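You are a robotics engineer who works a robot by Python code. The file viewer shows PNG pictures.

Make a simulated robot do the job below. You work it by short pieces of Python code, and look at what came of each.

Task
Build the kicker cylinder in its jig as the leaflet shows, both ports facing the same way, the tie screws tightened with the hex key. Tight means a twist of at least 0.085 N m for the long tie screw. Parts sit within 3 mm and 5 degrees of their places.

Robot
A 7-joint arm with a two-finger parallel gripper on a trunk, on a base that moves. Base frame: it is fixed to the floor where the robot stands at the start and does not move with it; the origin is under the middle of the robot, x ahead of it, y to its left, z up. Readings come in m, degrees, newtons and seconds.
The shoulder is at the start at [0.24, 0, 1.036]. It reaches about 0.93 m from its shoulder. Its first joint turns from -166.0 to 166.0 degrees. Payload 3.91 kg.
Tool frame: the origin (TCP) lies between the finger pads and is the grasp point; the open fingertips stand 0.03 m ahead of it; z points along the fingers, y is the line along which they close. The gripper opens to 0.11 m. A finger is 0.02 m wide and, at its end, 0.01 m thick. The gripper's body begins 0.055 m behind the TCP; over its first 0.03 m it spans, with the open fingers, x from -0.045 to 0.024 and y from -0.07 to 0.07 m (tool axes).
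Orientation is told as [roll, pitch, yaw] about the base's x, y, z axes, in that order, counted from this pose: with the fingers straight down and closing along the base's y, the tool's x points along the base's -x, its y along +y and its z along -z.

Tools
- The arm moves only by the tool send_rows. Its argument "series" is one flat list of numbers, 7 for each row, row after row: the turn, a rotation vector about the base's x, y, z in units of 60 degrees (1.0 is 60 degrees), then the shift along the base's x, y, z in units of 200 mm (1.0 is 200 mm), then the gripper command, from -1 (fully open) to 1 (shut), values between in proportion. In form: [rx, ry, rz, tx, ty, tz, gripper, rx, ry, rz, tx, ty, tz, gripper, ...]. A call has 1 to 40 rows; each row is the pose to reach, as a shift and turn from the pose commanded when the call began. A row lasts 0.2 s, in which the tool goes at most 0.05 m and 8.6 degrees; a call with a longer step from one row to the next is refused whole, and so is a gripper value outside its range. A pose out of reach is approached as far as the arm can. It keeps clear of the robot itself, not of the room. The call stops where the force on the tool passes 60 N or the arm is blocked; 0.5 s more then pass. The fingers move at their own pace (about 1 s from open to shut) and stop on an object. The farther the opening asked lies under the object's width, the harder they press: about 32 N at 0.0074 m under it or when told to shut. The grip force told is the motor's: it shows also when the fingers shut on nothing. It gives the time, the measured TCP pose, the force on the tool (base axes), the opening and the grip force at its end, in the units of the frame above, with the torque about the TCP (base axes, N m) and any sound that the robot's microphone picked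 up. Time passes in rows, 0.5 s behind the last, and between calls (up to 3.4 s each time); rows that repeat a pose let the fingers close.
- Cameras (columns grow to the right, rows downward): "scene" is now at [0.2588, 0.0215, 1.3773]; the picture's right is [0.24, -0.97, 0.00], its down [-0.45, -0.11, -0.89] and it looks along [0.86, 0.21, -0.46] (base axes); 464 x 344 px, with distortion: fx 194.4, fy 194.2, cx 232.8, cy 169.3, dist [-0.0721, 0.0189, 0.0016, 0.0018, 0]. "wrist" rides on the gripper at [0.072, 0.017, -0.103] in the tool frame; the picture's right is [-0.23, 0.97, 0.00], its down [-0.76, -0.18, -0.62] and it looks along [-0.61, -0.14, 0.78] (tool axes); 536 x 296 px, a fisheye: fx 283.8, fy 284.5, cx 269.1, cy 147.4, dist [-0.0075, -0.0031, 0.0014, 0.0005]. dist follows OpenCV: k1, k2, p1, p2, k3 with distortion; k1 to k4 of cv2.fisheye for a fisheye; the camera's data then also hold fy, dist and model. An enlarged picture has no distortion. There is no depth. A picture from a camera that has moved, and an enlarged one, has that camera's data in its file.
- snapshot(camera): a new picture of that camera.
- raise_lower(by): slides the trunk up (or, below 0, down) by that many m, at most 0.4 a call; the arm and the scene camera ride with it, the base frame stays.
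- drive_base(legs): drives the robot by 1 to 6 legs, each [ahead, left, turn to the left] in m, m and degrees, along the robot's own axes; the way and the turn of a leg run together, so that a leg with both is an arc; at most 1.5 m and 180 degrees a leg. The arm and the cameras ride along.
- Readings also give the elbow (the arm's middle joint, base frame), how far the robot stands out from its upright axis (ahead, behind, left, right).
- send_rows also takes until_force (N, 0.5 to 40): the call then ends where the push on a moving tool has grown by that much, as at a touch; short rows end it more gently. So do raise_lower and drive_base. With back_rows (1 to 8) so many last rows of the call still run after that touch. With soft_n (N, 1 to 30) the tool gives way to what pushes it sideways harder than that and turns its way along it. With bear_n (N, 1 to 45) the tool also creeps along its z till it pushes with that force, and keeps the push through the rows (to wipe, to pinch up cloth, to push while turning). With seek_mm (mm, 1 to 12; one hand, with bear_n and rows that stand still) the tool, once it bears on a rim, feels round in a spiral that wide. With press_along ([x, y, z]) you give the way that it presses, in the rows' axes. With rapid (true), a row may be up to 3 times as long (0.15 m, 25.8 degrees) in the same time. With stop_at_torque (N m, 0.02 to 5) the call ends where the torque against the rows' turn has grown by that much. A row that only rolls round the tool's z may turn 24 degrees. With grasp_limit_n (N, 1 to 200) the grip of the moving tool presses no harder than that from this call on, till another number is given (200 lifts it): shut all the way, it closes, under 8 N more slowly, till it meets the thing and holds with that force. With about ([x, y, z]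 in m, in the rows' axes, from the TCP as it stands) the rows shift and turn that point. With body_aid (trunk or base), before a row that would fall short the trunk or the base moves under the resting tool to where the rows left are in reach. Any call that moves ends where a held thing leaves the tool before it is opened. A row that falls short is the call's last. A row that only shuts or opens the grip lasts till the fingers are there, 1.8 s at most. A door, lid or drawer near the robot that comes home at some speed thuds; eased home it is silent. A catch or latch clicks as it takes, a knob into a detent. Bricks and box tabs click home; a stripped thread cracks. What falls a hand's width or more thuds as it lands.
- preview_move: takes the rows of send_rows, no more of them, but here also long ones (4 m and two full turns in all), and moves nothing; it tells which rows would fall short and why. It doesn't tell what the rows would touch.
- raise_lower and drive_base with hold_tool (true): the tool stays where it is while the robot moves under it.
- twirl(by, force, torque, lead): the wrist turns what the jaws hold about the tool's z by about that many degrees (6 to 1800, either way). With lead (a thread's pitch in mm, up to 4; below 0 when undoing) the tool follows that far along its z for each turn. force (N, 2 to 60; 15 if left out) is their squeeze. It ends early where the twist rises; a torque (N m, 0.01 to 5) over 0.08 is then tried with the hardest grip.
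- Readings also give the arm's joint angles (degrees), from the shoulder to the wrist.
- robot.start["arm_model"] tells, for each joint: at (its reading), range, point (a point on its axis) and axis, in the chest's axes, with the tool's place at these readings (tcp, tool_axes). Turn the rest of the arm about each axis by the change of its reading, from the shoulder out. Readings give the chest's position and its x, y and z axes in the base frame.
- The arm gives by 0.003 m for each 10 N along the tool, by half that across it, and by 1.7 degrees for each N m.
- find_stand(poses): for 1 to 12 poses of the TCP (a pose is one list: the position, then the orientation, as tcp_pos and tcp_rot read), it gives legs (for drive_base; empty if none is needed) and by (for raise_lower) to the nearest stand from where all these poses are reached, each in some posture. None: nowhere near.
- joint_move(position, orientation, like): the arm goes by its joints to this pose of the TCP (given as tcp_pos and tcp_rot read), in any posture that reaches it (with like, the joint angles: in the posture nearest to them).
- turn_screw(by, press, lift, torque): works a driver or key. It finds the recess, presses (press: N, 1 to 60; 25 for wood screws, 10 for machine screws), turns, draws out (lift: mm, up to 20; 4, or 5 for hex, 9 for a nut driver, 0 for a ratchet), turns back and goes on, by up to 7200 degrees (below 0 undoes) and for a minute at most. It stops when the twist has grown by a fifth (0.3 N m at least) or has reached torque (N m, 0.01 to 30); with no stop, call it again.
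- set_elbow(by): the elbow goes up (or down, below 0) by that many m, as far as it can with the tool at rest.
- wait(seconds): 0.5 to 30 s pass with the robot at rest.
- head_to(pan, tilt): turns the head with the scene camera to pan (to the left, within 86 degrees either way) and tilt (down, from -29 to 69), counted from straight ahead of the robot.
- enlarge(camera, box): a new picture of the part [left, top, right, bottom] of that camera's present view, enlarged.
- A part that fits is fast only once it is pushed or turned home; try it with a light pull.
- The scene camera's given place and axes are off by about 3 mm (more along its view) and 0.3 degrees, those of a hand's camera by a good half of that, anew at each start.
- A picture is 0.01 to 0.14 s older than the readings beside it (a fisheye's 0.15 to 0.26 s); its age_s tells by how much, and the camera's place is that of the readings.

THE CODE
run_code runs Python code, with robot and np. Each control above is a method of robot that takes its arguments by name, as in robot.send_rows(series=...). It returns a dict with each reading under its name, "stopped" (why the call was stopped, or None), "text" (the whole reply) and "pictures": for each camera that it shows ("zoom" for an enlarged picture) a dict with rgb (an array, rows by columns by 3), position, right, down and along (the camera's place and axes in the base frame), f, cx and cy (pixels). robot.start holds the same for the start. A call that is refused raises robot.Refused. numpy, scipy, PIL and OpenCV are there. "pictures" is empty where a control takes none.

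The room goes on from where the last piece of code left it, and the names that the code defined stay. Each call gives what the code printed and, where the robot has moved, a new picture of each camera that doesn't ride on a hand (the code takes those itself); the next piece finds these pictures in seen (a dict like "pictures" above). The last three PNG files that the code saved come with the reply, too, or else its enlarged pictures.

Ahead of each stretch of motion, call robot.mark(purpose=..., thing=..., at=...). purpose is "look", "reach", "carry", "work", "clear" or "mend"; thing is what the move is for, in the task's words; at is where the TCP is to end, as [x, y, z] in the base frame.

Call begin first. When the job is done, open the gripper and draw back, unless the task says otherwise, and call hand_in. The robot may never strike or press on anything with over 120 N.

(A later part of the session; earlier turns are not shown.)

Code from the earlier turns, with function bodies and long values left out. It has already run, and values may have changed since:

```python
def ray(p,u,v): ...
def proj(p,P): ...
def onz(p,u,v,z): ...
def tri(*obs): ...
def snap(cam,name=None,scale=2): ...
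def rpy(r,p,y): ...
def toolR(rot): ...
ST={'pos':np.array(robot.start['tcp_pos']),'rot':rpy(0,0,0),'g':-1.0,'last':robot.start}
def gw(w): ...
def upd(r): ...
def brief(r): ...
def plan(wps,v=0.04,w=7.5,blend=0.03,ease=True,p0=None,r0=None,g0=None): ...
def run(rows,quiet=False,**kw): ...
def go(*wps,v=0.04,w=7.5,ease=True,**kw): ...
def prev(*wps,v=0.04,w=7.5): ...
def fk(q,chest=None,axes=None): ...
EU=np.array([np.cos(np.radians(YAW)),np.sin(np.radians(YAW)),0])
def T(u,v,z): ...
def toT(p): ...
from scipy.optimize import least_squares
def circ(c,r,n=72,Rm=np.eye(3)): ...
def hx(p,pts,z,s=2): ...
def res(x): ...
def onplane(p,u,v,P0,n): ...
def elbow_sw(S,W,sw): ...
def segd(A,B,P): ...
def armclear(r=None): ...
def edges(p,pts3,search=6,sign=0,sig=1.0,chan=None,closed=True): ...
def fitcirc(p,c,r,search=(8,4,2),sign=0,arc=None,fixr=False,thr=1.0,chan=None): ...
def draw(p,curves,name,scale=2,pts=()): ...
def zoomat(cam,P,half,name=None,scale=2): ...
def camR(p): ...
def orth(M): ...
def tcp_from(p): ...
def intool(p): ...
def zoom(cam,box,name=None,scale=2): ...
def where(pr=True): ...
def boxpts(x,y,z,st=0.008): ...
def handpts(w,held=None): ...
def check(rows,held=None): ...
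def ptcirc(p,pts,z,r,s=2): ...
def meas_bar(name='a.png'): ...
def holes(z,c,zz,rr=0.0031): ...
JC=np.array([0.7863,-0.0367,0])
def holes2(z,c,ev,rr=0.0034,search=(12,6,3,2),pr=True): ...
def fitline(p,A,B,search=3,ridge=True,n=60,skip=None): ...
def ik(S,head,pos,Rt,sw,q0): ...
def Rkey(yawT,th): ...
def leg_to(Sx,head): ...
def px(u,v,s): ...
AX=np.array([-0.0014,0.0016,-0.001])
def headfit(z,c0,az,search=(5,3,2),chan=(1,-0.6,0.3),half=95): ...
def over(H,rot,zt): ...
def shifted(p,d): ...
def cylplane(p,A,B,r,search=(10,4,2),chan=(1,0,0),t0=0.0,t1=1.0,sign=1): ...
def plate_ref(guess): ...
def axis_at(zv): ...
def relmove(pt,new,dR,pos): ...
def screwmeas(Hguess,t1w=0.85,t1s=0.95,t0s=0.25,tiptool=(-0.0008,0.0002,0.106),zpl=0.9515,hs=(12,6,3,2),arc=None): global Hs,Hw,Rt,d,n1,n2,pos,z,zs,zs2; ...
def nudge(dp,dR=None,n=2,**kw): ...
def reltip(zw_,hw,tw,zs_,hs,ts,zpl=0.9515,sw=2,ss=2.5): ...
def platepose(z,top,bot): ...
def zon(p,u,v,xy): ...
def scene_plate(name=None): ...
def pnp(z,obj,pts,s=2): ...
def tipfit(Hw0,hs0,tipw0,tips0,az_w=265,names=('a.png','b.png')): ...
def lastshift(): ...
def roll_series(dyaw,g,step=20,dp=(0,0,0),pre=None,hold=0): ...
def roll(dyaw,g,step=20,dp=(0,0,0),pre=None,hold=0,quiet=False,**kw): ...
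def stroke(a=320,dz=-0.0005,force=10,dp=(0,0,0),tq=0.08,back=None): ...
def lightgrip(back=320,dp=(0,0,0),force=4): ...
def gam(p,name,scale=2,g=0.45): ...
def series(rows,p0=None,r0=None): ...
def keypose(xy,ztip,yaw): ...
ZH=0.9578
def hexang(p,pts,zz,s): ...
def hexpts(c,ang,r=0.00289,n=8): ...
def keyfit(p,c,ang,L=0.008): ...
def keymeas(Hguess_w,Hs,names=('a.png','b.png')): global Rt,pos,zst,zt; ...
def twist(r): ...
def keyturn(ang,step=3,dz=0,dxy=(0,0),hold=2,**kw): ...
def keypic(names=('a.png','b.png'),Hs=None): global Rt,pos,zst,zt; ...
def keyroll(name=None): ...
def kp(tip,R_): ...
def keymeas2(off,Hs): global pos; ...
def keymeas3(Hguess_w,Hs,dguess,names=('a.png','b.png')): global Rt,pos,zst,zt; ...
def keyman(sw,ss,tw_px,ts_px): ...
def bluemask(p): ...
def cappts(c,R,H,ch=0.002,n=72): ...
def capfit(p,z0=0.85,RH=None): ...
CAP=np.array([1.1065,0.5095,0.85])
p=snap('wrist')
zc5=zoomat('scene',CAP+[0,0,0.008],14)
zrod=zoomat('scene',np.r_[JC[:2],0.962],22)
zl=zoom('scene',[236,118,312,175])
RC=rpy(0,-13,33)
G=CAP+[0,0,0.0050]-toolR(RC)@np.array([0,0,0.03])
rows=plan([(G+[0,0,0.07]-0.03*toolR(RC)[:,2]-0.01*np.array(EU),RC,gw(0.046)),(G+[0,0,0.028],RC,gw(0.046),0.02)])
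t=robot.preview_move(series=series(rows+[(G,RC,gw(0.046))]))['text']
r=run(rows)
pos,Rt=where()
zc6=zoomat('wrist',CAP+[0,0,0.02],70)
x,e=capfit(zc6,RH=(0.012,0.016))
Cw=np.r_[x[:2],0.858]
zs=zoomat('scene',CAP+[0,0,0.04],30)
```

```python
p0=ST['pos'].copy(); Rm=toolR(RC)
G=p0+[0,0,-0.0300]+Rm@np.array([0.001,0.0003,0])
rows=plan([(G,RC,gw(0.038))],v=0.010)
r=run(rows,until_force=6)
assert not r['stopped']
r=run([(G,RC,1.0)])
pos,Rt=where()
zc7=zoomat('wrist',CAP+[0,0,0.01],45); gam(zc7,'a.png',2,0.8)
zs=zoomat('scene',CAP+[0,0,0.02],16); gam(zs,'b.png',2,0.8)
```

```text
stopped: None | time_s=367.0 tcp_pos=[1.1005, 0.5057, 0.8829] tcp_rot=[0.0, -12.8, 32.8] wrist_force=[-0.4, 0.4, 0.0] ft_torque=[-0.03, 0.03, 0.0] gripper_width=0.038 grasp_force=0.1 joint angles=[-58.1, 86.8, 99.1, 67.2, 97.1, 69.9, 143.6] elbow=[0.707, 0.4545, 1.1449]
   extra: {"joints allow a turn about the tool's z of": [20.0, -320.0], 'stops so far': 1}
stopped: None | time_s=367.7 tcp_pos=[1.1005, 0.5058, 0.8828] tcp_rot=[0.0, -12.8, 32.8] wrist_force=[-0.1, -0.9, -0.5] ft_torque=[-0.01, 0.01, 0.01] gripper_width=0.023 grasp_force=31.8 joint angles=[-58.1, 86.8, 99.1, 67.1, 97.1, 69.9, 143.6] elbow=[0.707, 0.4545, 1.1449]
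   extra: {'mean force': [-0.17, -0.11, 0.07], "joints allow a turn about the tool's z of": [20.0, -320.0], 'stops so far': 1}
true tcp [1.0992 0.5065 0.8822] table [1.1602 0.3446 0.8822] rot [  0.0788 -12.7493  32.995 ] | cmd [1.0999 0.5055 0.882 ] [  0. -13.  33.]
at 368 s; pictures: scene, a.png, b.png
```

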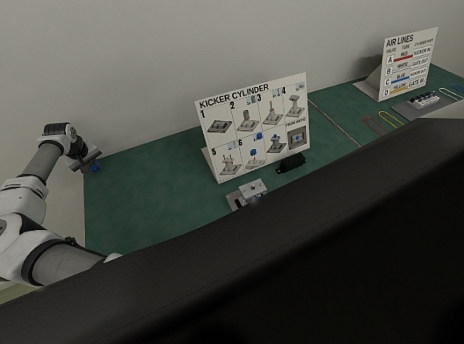

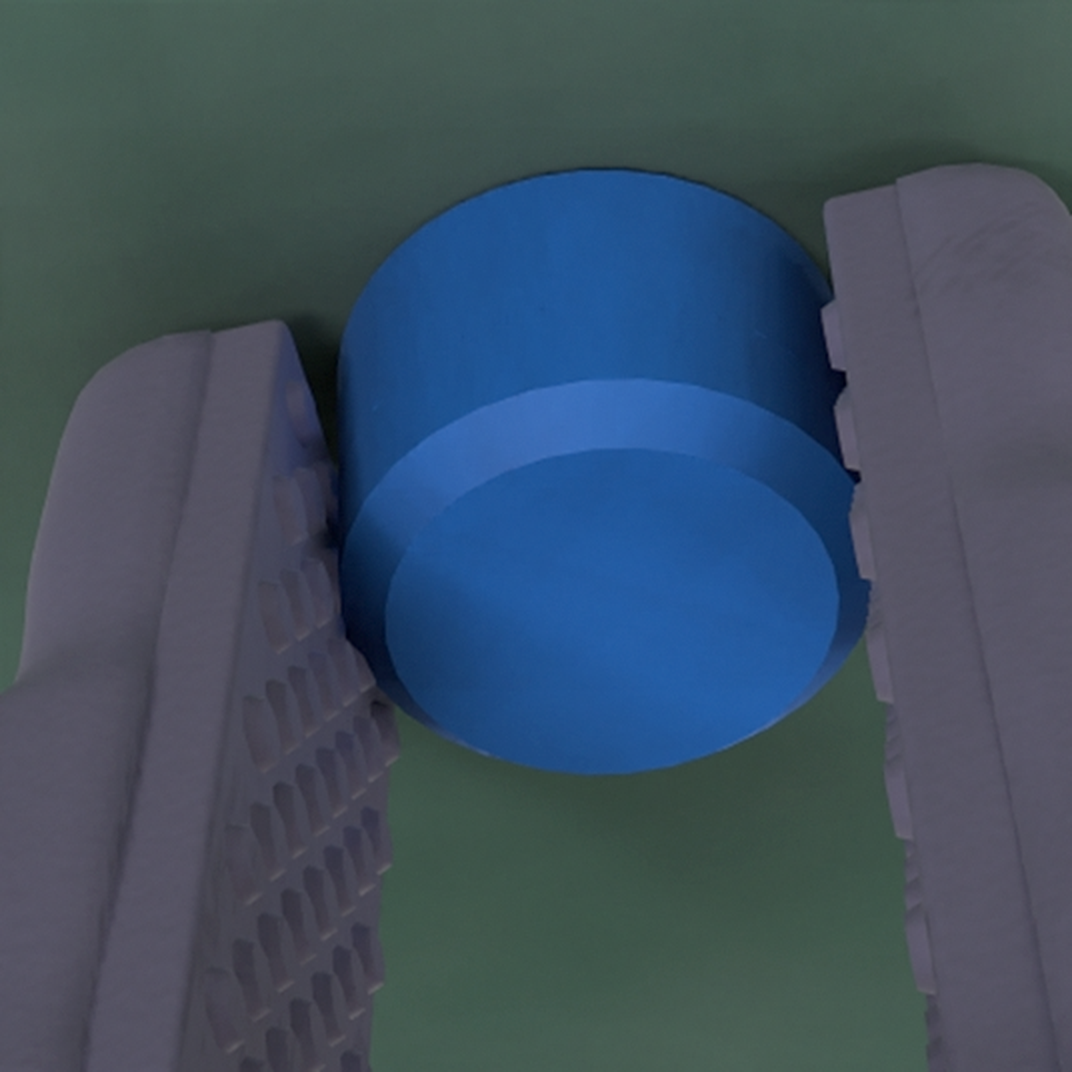

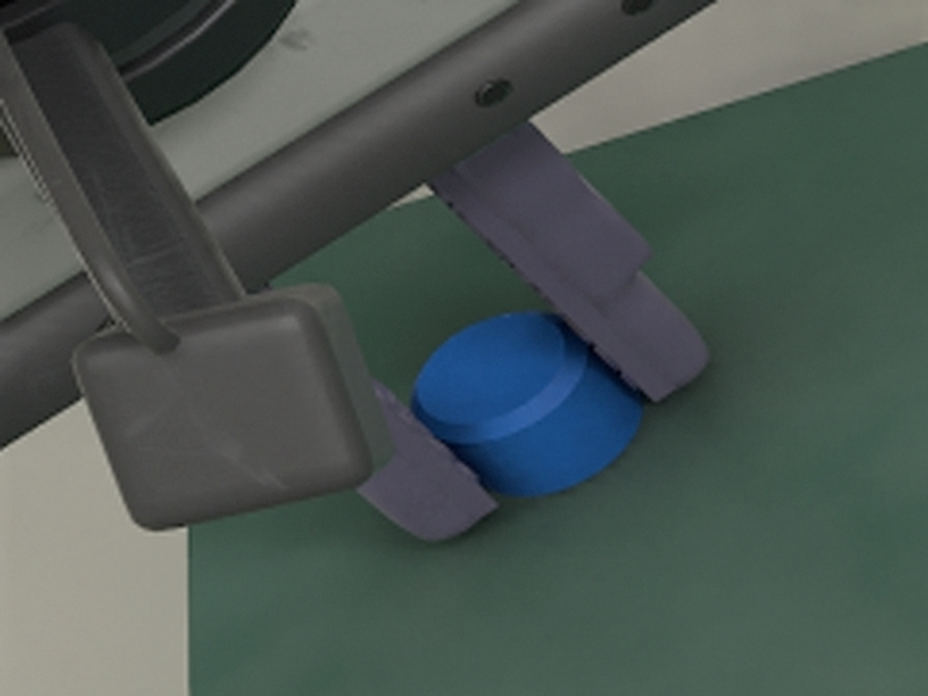

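```python
c0=hx(zc7,[(612,608)],0.866,2)[0]
ct,rt,e,n=fitcirc(zc7,c0,0.010,search=(8,4,2),chan=(0,0,1)); print(ct,rt,e,n)
az=np.degrees(np.arctan2(*(zc7['position']-ct)[1::-1]))
cb,rb,e,n=fitcirc(zc7,ct-[0,0,0.016],0.012,search=(8,4,2),arc=(az-60,az+70),fixr=True,chan=(0,0,1)); print(cb,rb,e,n)
cam=zc7['position']; k=0.010/rt; print('scale',k)
CB=Rt.T@(cb-pos); CT=Rt.T@(ct-pos); CD=Rt.T@np.array([0,0,-1.]); print('bottom in tool',CB,'top',CT,CD)
draw(zc7,[circ(ct,rt,36),circ(cb,0.012,36),circ(ct-[0,0,0.002],0.012,36)],'a.png')
RS=hx(zrod,[(448,298)],0.9725,2)[0]; print('rod top, scene',RS, 'heads',hx(zrod,[(262,428),(614,280)],ZH,2))
RP=rpy(0,-13,105); RODC=np.array([0.7855,-0.0367])
def cappose(xy,zb,R_): return np.r_[xy,zb]-toolR(R_)@(CB-AX)
PH=cappose(RODC,0.9725+0.016,RP)
p0=ST['pos'].copy()
rows=plan([(p0+[0,0,0.04]-0.015*np.array(EU),RC,1.0,0.025),(T(0.85,0.02,1.05),rpy(0,-13,80),1.0),(PH+[0,0.012,0.022],RP,1.0,0.035),(PH,RP,1.0,0.012)])
check(rows); print(robot.preview_move(series=series(rows+[(PH-[0,0,0.035],RP,1.0)]))['text'])
```

```text
[1.1041 0.5118 0.866 ] 0.009926551928729772 2.3273919591991835e-05 64
[1.1043 0.5119 0.85  ] 0.012 1.5852449154554055e-05 26
scale 1.007399152474854
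bottom in tool [0.0001 0.0017 0.033 ] top [-0.0032  0.0018  0.0173] [ 0.2207 -0.0013  0.9753]
rod top, scene [ 0.7891 -0.0347  0.9725] heads [[ 0.7846 -0.0061  0.9578]
 [ 0.7925 -0.0631  0.9578]]
23 rows; clearances {'leaflet': 0.103, 'assy': 0.023, 'block': 0.193}
every row is in reach
at 368 s; pictures: scene, a.png
```

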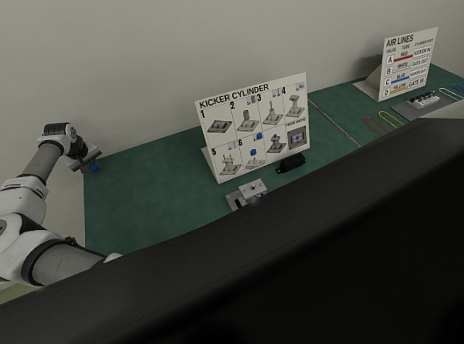

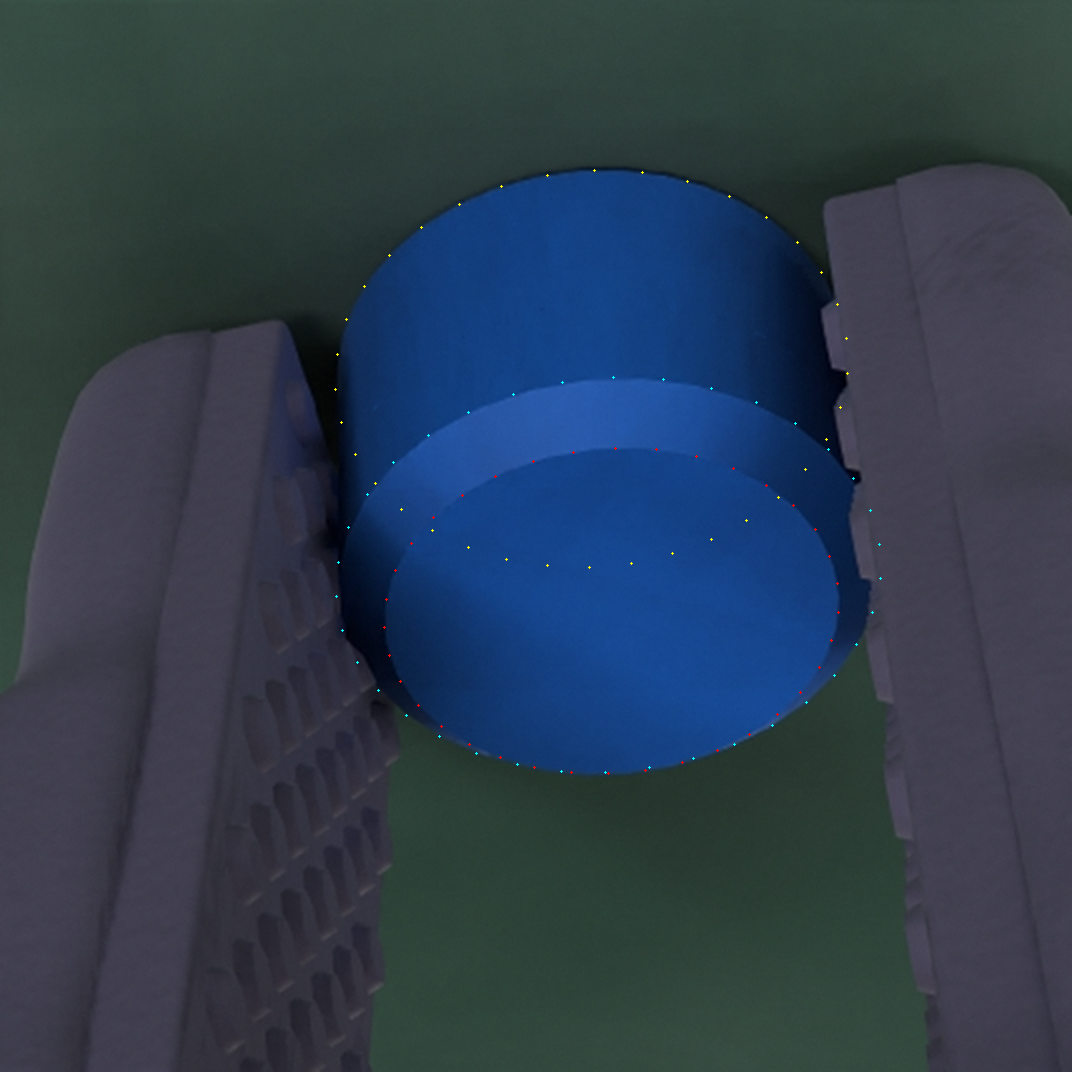

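```python
robot.mark(purpose='carry',thing='blue rod cap',at=[float(x) for x in PH-[0,0,0.016]])
r=run(rows)
pos,Rt=where()
zw=zoomat('wrist',np.r_[RODC,0.982],62); gam(zw,'a.png',2,0.8)
zs=zoomat('scene',RS+[0,0,0.008],16); gam(zs,'b.png',2,0.8)
print('cap bottom',pos+Rt@CB,'axis',Rt@CD)
```

```text
stopped: None | time_s=372.6 tcp_pos=[0.7876, -0.0441, 1.0258] tcp_rot=[-0.1, -12.8, 105.0] wrist_force=[-0.6, 0.8, -0.7] ft_torque=[-0.02, 0.02, -0.02] gripper_width=0.023 grasp_force=32.2 joint angles=[-19.5, 109.8, 89.0, 131.7, 68.5, 89.1, -27.2] elbow=[0.8468, 0.2694, 1.2913]
   extra: {"joints allow a turn about the tool's z of": [200.0, -150.0], 'stops so far': 1}
true tcp [ 0.7877 -0.0436  1.0248] table [ 0.7735 -0.1555  1.0248] rot [ -0.0904 -12.8362 104.9796] | cmd [ 0.7876 -0.0441  1.0258] [ -0.1 -12.8 105. ]
cap bottom [ 0.7842 -0.0371  0.9926] axis [ 0.0024  0.0022 -1.    ]
at 373 s; pictures: scene, a.png, b.png
```

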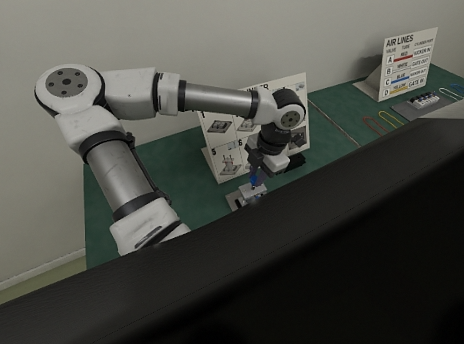

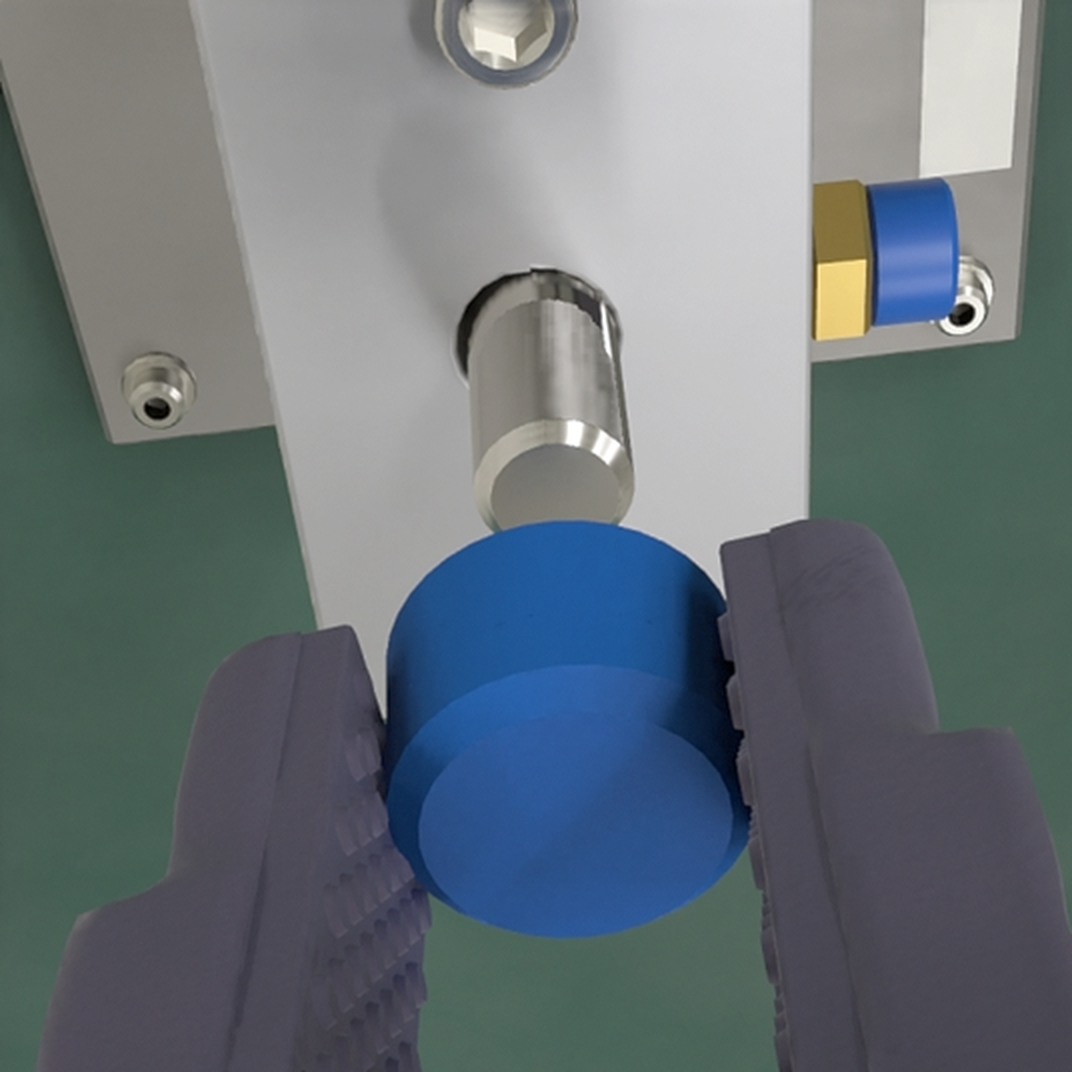

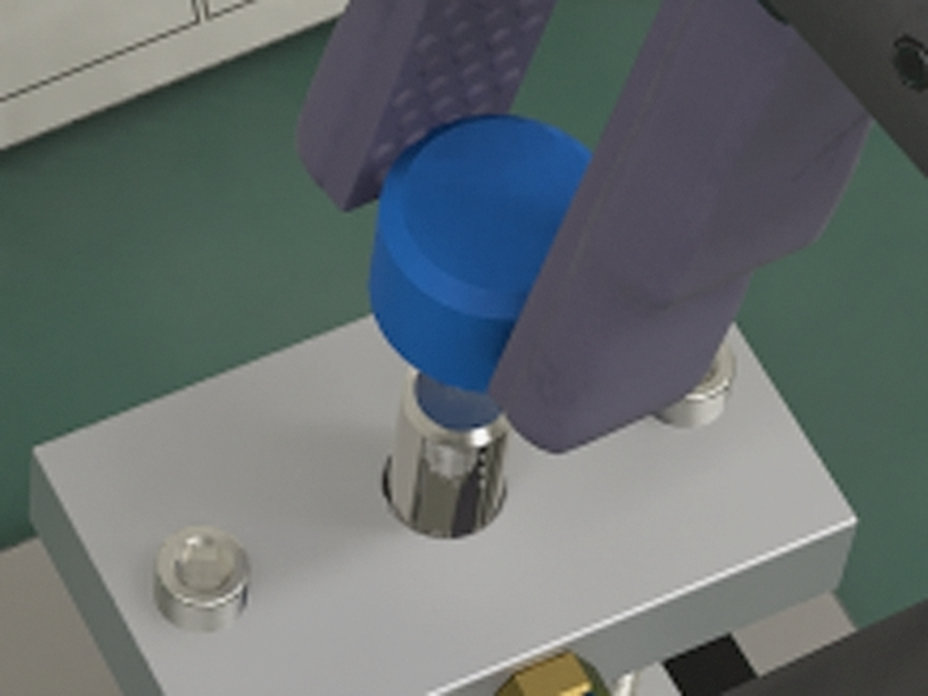

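```python
ST['pos']=PH.copy(); ST['rot']=RP; print(PH)
ZR=0.9725
RS,rr,e,n=fitcirc(zrod,RS,0.0048,search=(4,3,2)); print(RS,rr,e,n)
HL0=fitcirc(zrod,hx(zrod,[(262,428)],ZH,2)[0],0.0033,search=(3,2,2))[0]
cornersS=[(140,345),(272,585),(737,393)]; C0=hx(zrod,cornersS,0.9515,2)
def capmeas(rodpx,cor,dz,names=('a.png','b.png'),ring=False):
    az=np.degrees(np.arctan2(*(zw['position']-pos)[1::-1]))
    Rw=fitcirc(zw,hx(zw,[rodpx],ZR,2)[0],0.0048,search=(6,3,2),arc=(az-110,az+110)); print('rod wrist',Rw); Rw=Rw[0]
    cw=fitcirc(zw,pos+Rt@CB,0.012,search=(6,3,2),arc=(az-60,az+70),fixr=True,chan=(-1,0,1))[0]
    Rs=RS+(hx(zs,cor,0.9515,2)-C0[[0,2]]).mean(0); azs=np.degrees(np.arctan2(*(zs['position']-Rs)[1::-1]))
    C=bluemask(zs); a=np.radians(np.arange(95,290,5)); D=np.c_[np.cos(a),np.sin(a)]; h=(C@D.T).max(0)
    o=least_squares(lambda x:(proj(zs,cappts(np.r_[x,ZR+dz],0.012,0.016))@D.T).max(0)-h,Rs[:2],x_scale=0.001,loss='cauchy',f_scale=0.5); cs=np.r_[o.x,ZR+dz]
    X,e=tri((zw,*proj(zw,cw)[0]),(shifted(zs,Rw-Rs),*proj(zs,cs)[0]))
    print('stereo cap-rod mm',(X-Rw)*1000,'res %.2f'%(e[0]*1000),'| wrist only',(cw-Rw)*1000,'| scene only',(cs-Rs)*1000,'cap in tool',Rt.T@(X-pos))
    draw(zw,[circ(Rw,0.0048,30),circ(cw,0.012,40)],names[0]); draw(zs,[circ(Rs,0.0048,30),cappts(cs,0.012,0.016,n=36)],names[1],2)
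    return X-Rw
d=capmeas((556,496),[(34,449),(857,518)],0.019)
```

```text
[ 0.7872 -0.0426  1.0219]
[ 0.7887 -0.0347  0.9725] 0.0047183586665122635 4.5252564563834016e-05 56
rod wrist (array([ 0.7837, -0.036 ,  0.9725]), 0.004737990767902053, 2.383992555938467e-05, 41)
stereo cap-rod mm [ 0.2198 -0.8847 19.3941] res 0.42 | wrist only [ 0.6132 -1.1772 20.0961] | scene only [ 0.0015 -1.1521 19.    ] cap in tool [0.     0.002  0.0337]
at 373 s; pictures: a.png, b.png
```

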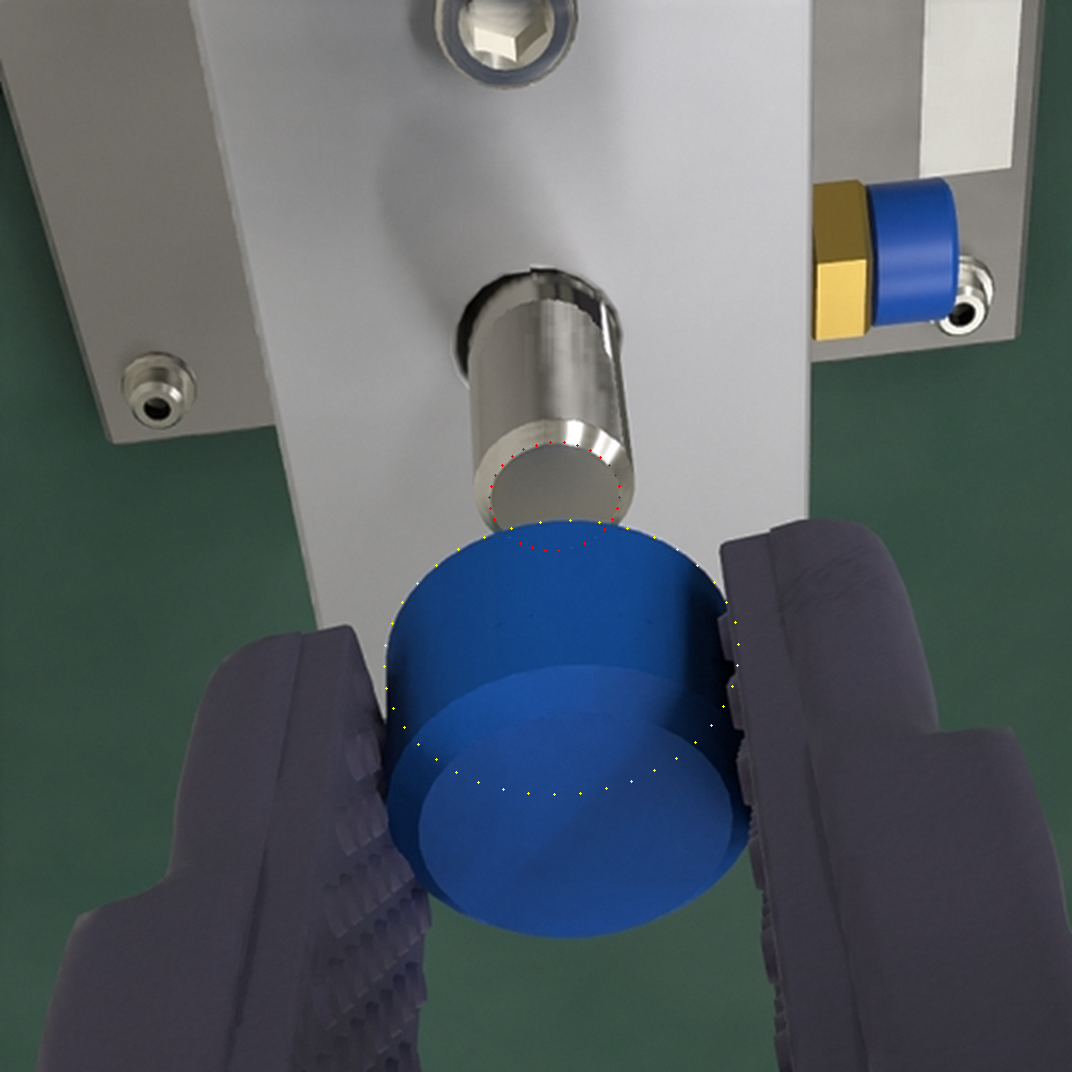

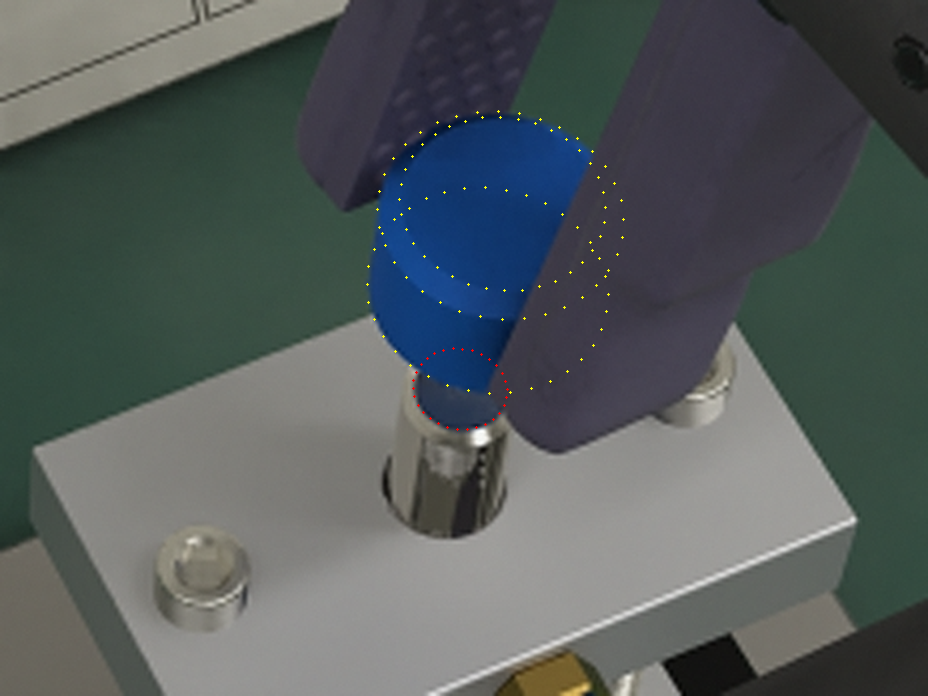

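```python
p0=ST['pos'].copy()
r=run([(p0+f*np.array([-0.0002,0.0005,-0.0135]),RP,1.0) for f in (0.25,0.6,0.85,0.96,1.0)])
ST['pos']=p0+np.array([-0.0002,0.0005,-0.0135]); ST['rot']=RP
zw0=zw; Rw0=np.array([0.7837,-0.036,ZR]); Rw0=fitcirc(zw0,Rw0,0.0048,search=(3,2),arc=(170,390))[0]
pos,Rt=where()
zw=zoomat('wrist',np.r_[RODC,0.962],62); gam(zw,'a.png',2,0.8)
zs=zoomat('scene',RS+[0,0,0.008],16); gam(zs,'b.png',2,0.8)
print('cap bottom',pos+Rt@CB,'axis',Rt@CD)
```

```text
stopped: None | time_s=373.9 tcp_pos=[0.7862, -0.0428, 1.0114] tcp_rot=[-0.1, -12.8, 104.9] wrist_force=[1.1, 0.7, -0.6] ft_torque=[0.0, -0.01, 0.0] gripper_width=0.023 grasp_force=32.1 joint angles=[-19.2, 108.9, 91.0, 132.2, 70.5, 88.0, -27.6] elbow=[0.8477, 0.2643, 1.2864]
   extra: {"joints allow a turn about the tool's z of": [200.0, -150.0], 'stops so far': 1}
true tcp [ 0.7883 -0.0435  1.0097] table [ 0.774  -0.1555  1.0097] rot [  0.0315 -12.7884 104.9626] | cmd [ 0.787  -0.0421  1.0084] [  0. -13. 105.]
cap bottom [ 0.7847 -0.037   0.9776] axis [ 0.0006  0.0009 -1.    ]
at 374 s; pictures: scene, a.png, b.png
```

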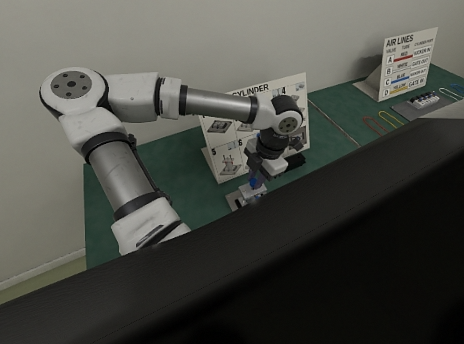

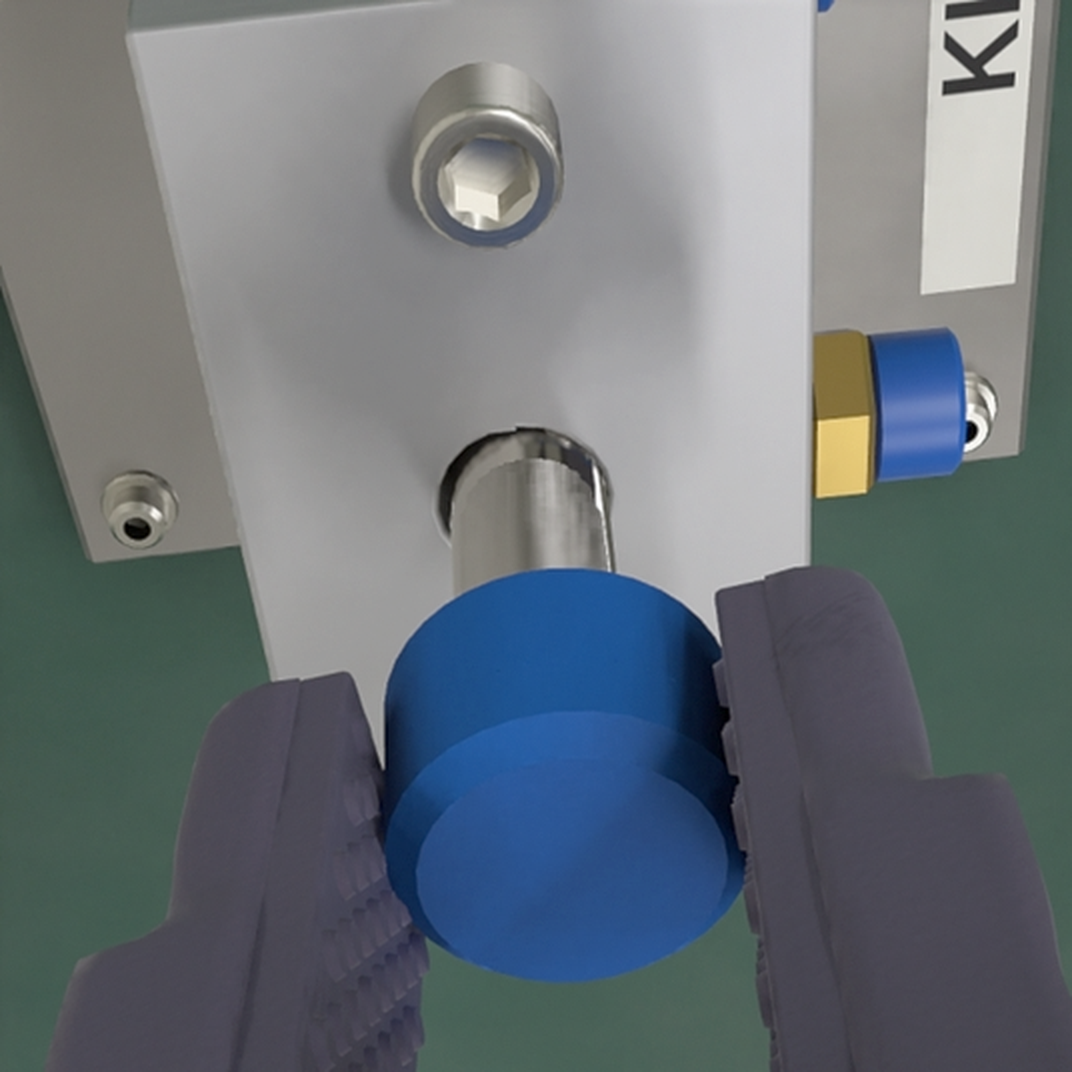

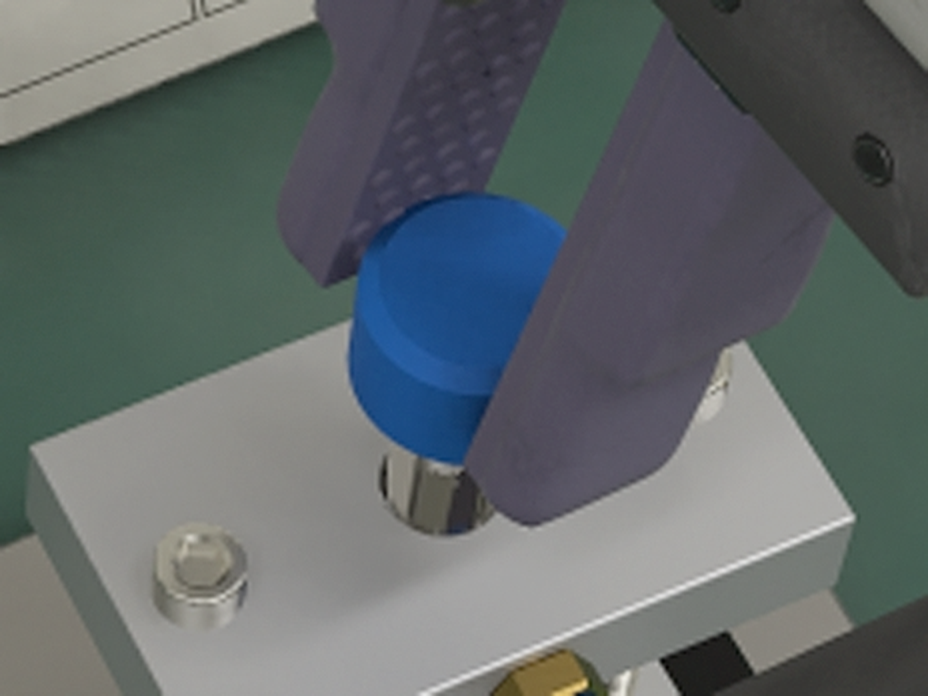

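```python
def capmeas2(ref,cor,dz):
    az=np.degrees(np.arctan2(*(zw['position']-pos)[1::-1]))
    Rw=Rw0+(hx(zw,[ref],0.9515,2)-hx(zw0,[(531,267)],0.9515,2))[0]
    cw=fitcirc(zw,pos+Rt@CB,0.012,search=(6,3,2),arc=(az-60,az+70),fixr=True,chan=(-1,0,1))[0]
    Rs=RS+(hx(zs,cor,0.9515,2)-C0[[0,2]]).mean(0)
    C=bluemask(zs); a=np.radians(np.arange(95,290,5)); D=np.c_[np.cos(a),np.sin(a)]; h=(C@D.T).max(0)
    o=least_squares(lambda x:(proj(zs,cappts(np.r_[x,ZR+dz],0.0119,0.0159))@D.T).max(0)-h,Rs[:2],x_scale=0.001,loss='cauchy',f_scale=0.5); cs=np.r_[o.x,ZR+dz]
    X,e=tri((zw,*proj(zw,cw)[0]),(shifted(zs,Rw-Rs),*proj(zs,cs)[0]))
    print('stereo cap-rod mm',(X-Rw)*1000,'res %.2f'%(e[0]*1000),'| wrist only',(cw-Rw)*1000,'| scene only',(cs-Rs)*1000,'cap in tool',Rt.T@(X-pos))
    draw(zw,[np.vstack([circ(Rw-[0,0,k],0.006,30) for k in (0.0012,0.021)]),circ(cw,0.012,40)],'a.png'); draw(zs,[np.vstack([circ(Rs-[0,0,k],0.006,30) for k in (0.0012,0.021)]),cappts(cs,0.012,0.016,n=36)],'b.png',2)
    return X-Rw
d=capmeas2((516,428),[(30,446),(854,516)],0.005)
```

```text
stereo cap-rod mm [-0.5023 -0.4324  4.7451] res 0.52 | wrist only [-0.8826 -1.088   5.0806] | scene only [-0.1588 -0.1555  5.    ] cap in tool [-0.0003  0.0012  0.0334]
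at 374 s; pictures: a.png, b.png
```

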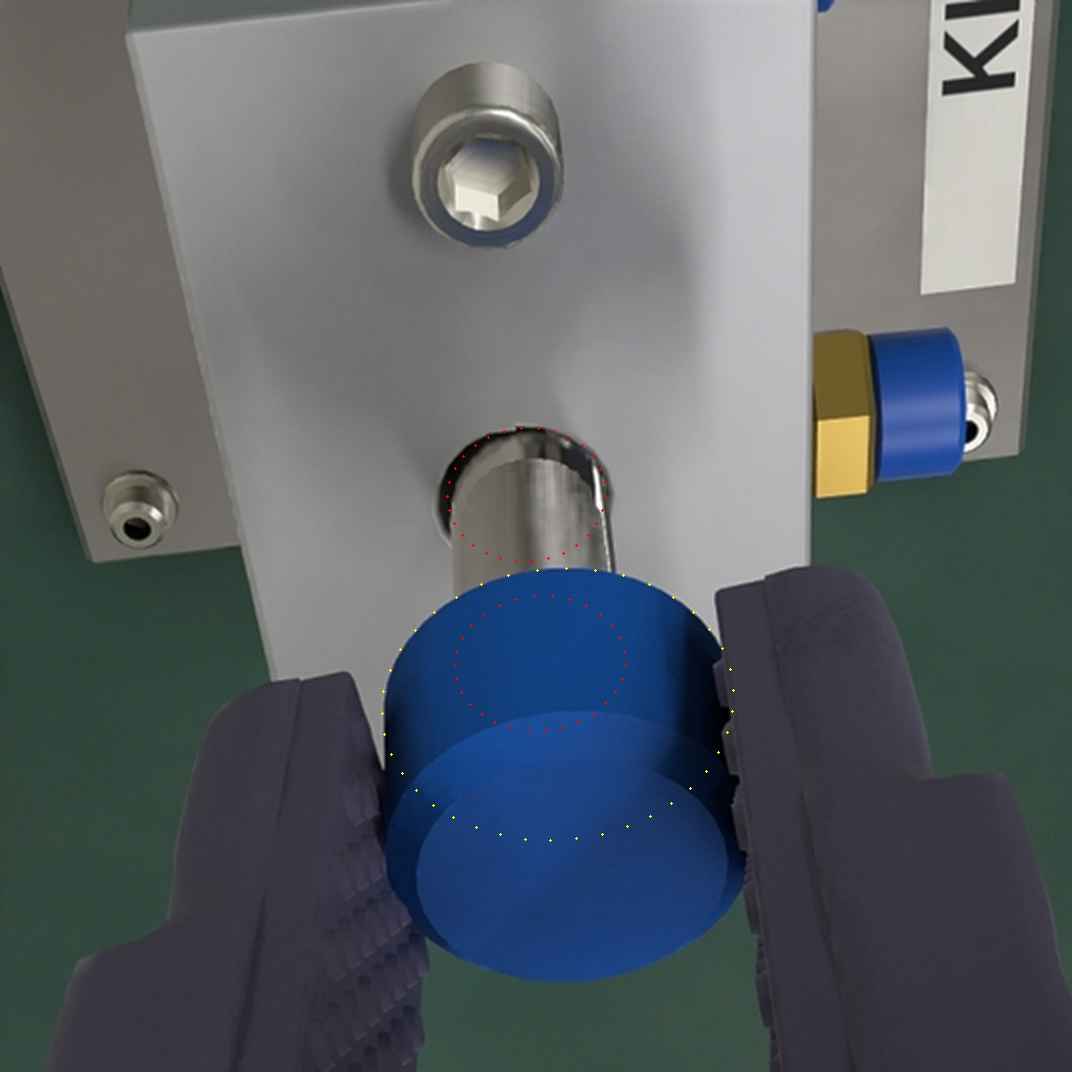

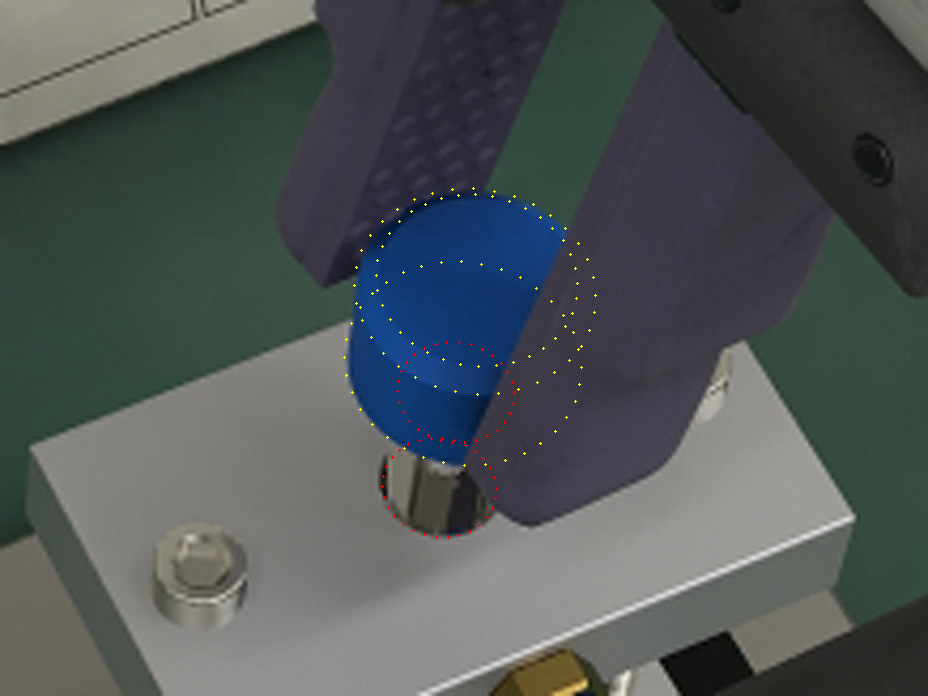

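```python
p0=ST['pos'].copy()
robot.mark(purpose='work',thing='blue rod cap onto the piston rod',at=[float(x) for x in p0+[0.0006,0.0004,-0.016]])
r=run([(p0+np.array([0.0006,0.0004,-0.0015*k]),RP,1.0) for k in range(1,14)],until_force=6)
print(r['text'])
def cappic():
    global pos,Rt,zw,zs
    pos,Rt=where()
    zw=zoomat('wrist',np.r_[RODC,0.962],62); gam(zw,'a.png',2,0.8)
    zs=zoomat('scene',RS+[0,0,0.008],16); gam(zs,'b.png',2,0.8)
    print('cap bottom',pos+Rt@CB,'axis',Rt@CD)
cappic()
```

```text
stopped: stopped in row 8: the force on the tool changed by as much as was asked; the commanded pose now lies on the row's line, as far along as the tool got | time_s=376.0 tcp_pos=[0.7874, -0.042, 1.0034] tcp_rot=[-0.1, -12.8, 104.9] wrist_force=[-0.4, 0.2, -1.3] ft_torque=[0.02, 0.02, -0.03] gripper_width=0.023 grasp_force=31.6 joint angles=[-19.0, 108.5, 92.1, 132.4, 71.5, 87.4, -27.9] elbow=[0.8488, 0.2639, 1.2816]
   extra: {"joints allow a turn about the tool's z of": [200.0, -150.0], 'stops so far': 1, 'stopped in row 8': "the force on the tool changed by as much as was asked; the commanded pose now lies on the row's line, as far along as the tool got"}
time_s: 376.0
tcp_pos: [0.7874, -0.042, 1.0034]
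tcp_rot: [-0.1, -12.8, 104.9]
wrist_force: [-0.4, 0.2, -1.3]
ft_torque: [0.02, 0.02, -0.03]
gripper_width: 0.023
grasp_force: 31.6
joint angles: [-19.0, 108.5, 92.1, 132.4, 71.5, 87.4, -27.9]
elbow: [0.8488, 0.2639, 1.2816]
joints allow a turn about the tool's z of: [200.0, -150.0]
trunk travel left (down, up): [-0.685, -0.002]
robot x, y, heading: [0.2893, 0.1079, 7.7]
stands out: [0.646, 0.34, 0.34, 0.341]
chest position: [0.4278, 0.1278, 1.1684]
chest axes: [[0.9909, 0.1345, 0.0], [-0.1345, 0.9909, 0.0], [0.0, 0.0, 1.0]]
head pan, tilt: [-25.0, 55.0]
stops so far: 1
stopped in row 8: the force on the tool changed by as much as was asked; the commanded pose now lies on the row's line, as far along as the tool got
true tcp [ 0.7877 -0.0427  1.0039] table [ 0.7735 -0.1546  1.0039] rot [ -0.0261 -12.8143 104.9031] | cmd [ 0.7874 -0.042   1.0034] [ -0.1 -12.8 104.9]
cap bottom [ 0.7841 -0.0361  0.9717] axis [ 0.0014  0.0016 -1.    ]
at 376 s; pictures: scene, a.png, b.png
```

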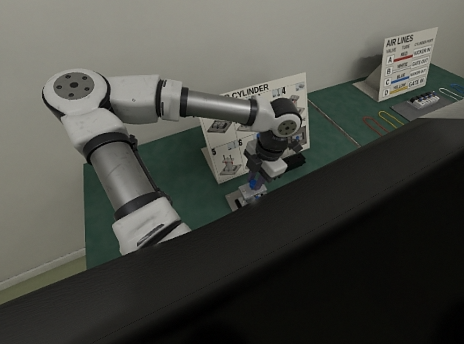

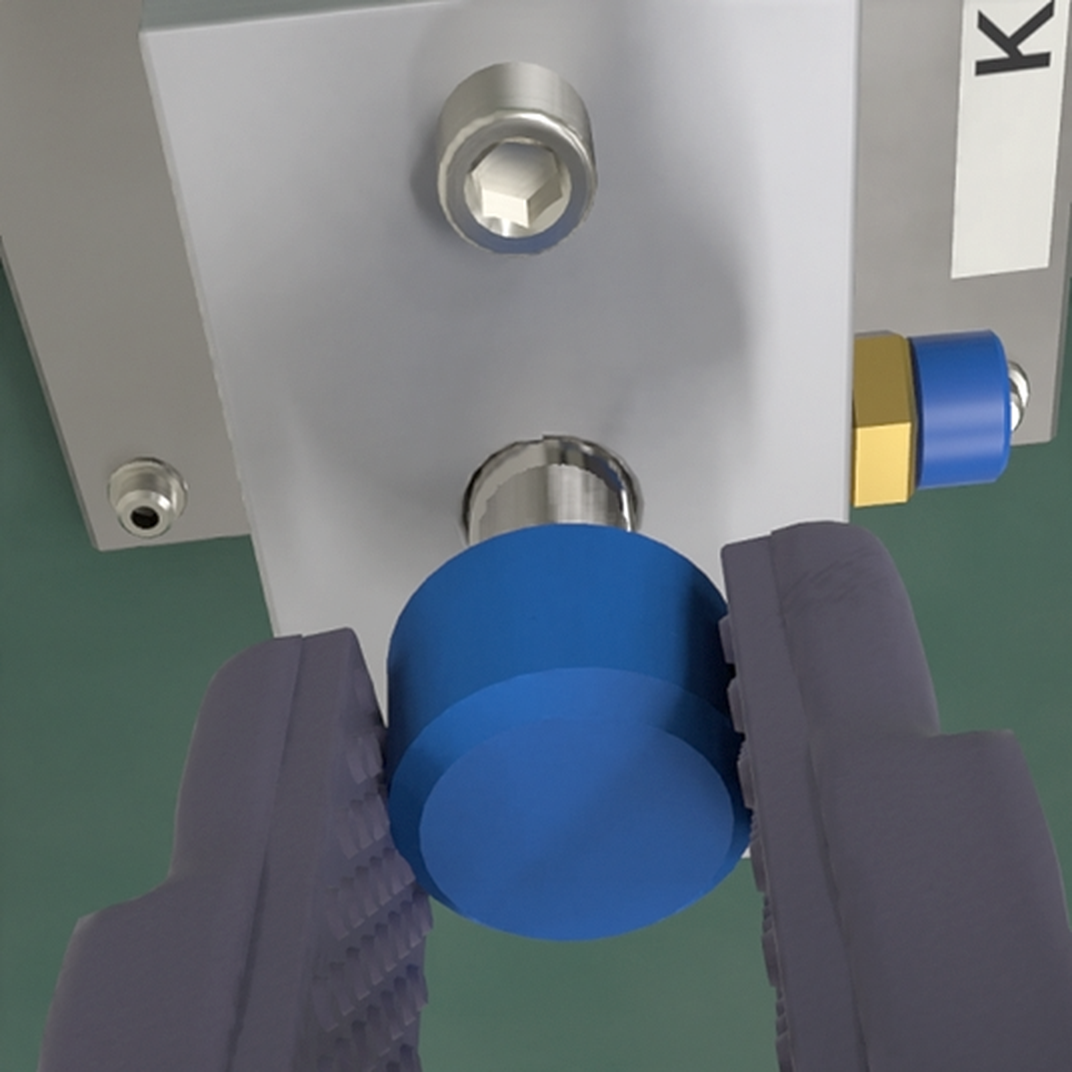

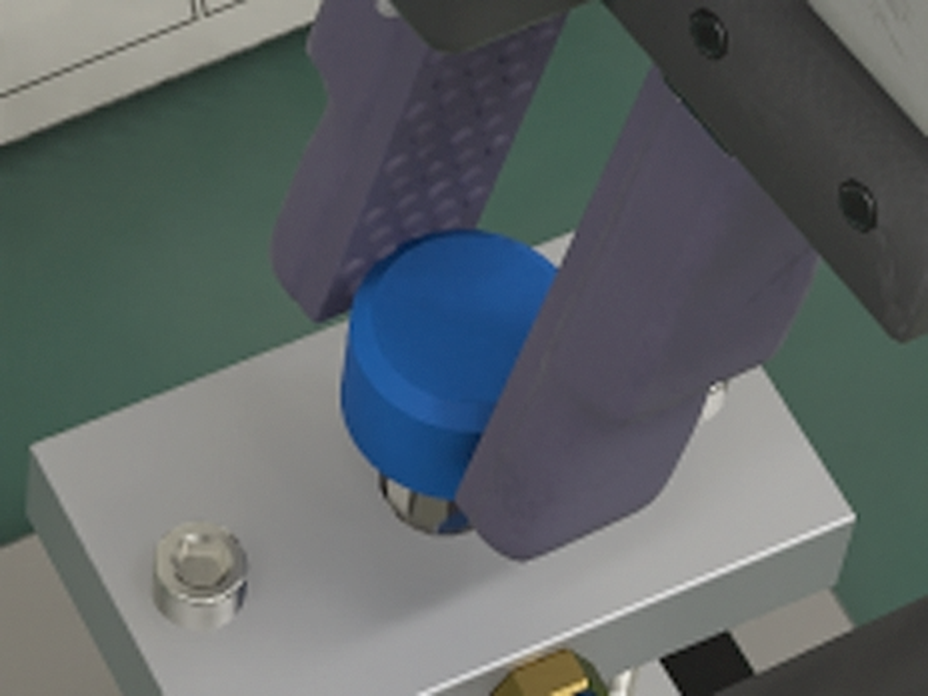

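```python
d=capmeas2((542,436),[(30,446),(854,516)],-0.001)
p0=ST['pos'].copy(); r0=ST['rot']
r=run([(p0+np.array([0,0,-0.0015*k]),r0,1.0) for k in range(1,15)],until_force=22)
print([l for l in r['text'].split('\n') if 'sound' in l or 'click' in l])
cappic()
```

```text
stereo cap-rod mm [ 0.2682  0.0095 -2.6862] res 0.02 | wrist only [ 0.4365 -1.6541 -0.7591] | scene only [-0.5504  0.4883 -1.    ] cap in tool [-0.0009  0.0015  0.0352]
stopped: stopped in row 13: the force on the tool changed by as much as was asked; the commanded pose now lies on the row's line, as far along as the tool got | time_s=379.1 tcp_pos=[0.7873, -0.0427, 0.9968] tcp_rot=[-0.5, -13.0, 104.9] wrist_force=[-0.2, 0.9, -0.7] ft_torque=[-0.02, -0.04, -0.03] gripper_width=0.0228 grasp_force=32.2 joint angles=[-18.5, 108.3, 93.2, 132.5, 72.3, 87.0, -28.3] elbow=[0.8511, 0.2629, 1.2819]
   extra: {"joints allow a turn about the tool's z of": [200.0, -150.0], 'heard': 'snap', 'stops so far': 1, 'stopped in row 13': "the force on the tool changed by as much as was asked; the commanded pose now lies on the row's line, as far along as the tool got"}
[]
true tcp [ 0.7876 -0.0426  0.9965] table [ 0.7734 -0.1545  0.9965] rot [ -0.37   -13.0078 105.0507] | cmd [ 0.7873 -0.0427  0.9968] [ -0.5 -13.  104.9]
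cap bottom [ 0.7842 -0.0359  0.9644] axis [ 0.0062  0.0063 -1.    ]
at 379 s; pictures: scene, a.png, b.png
```

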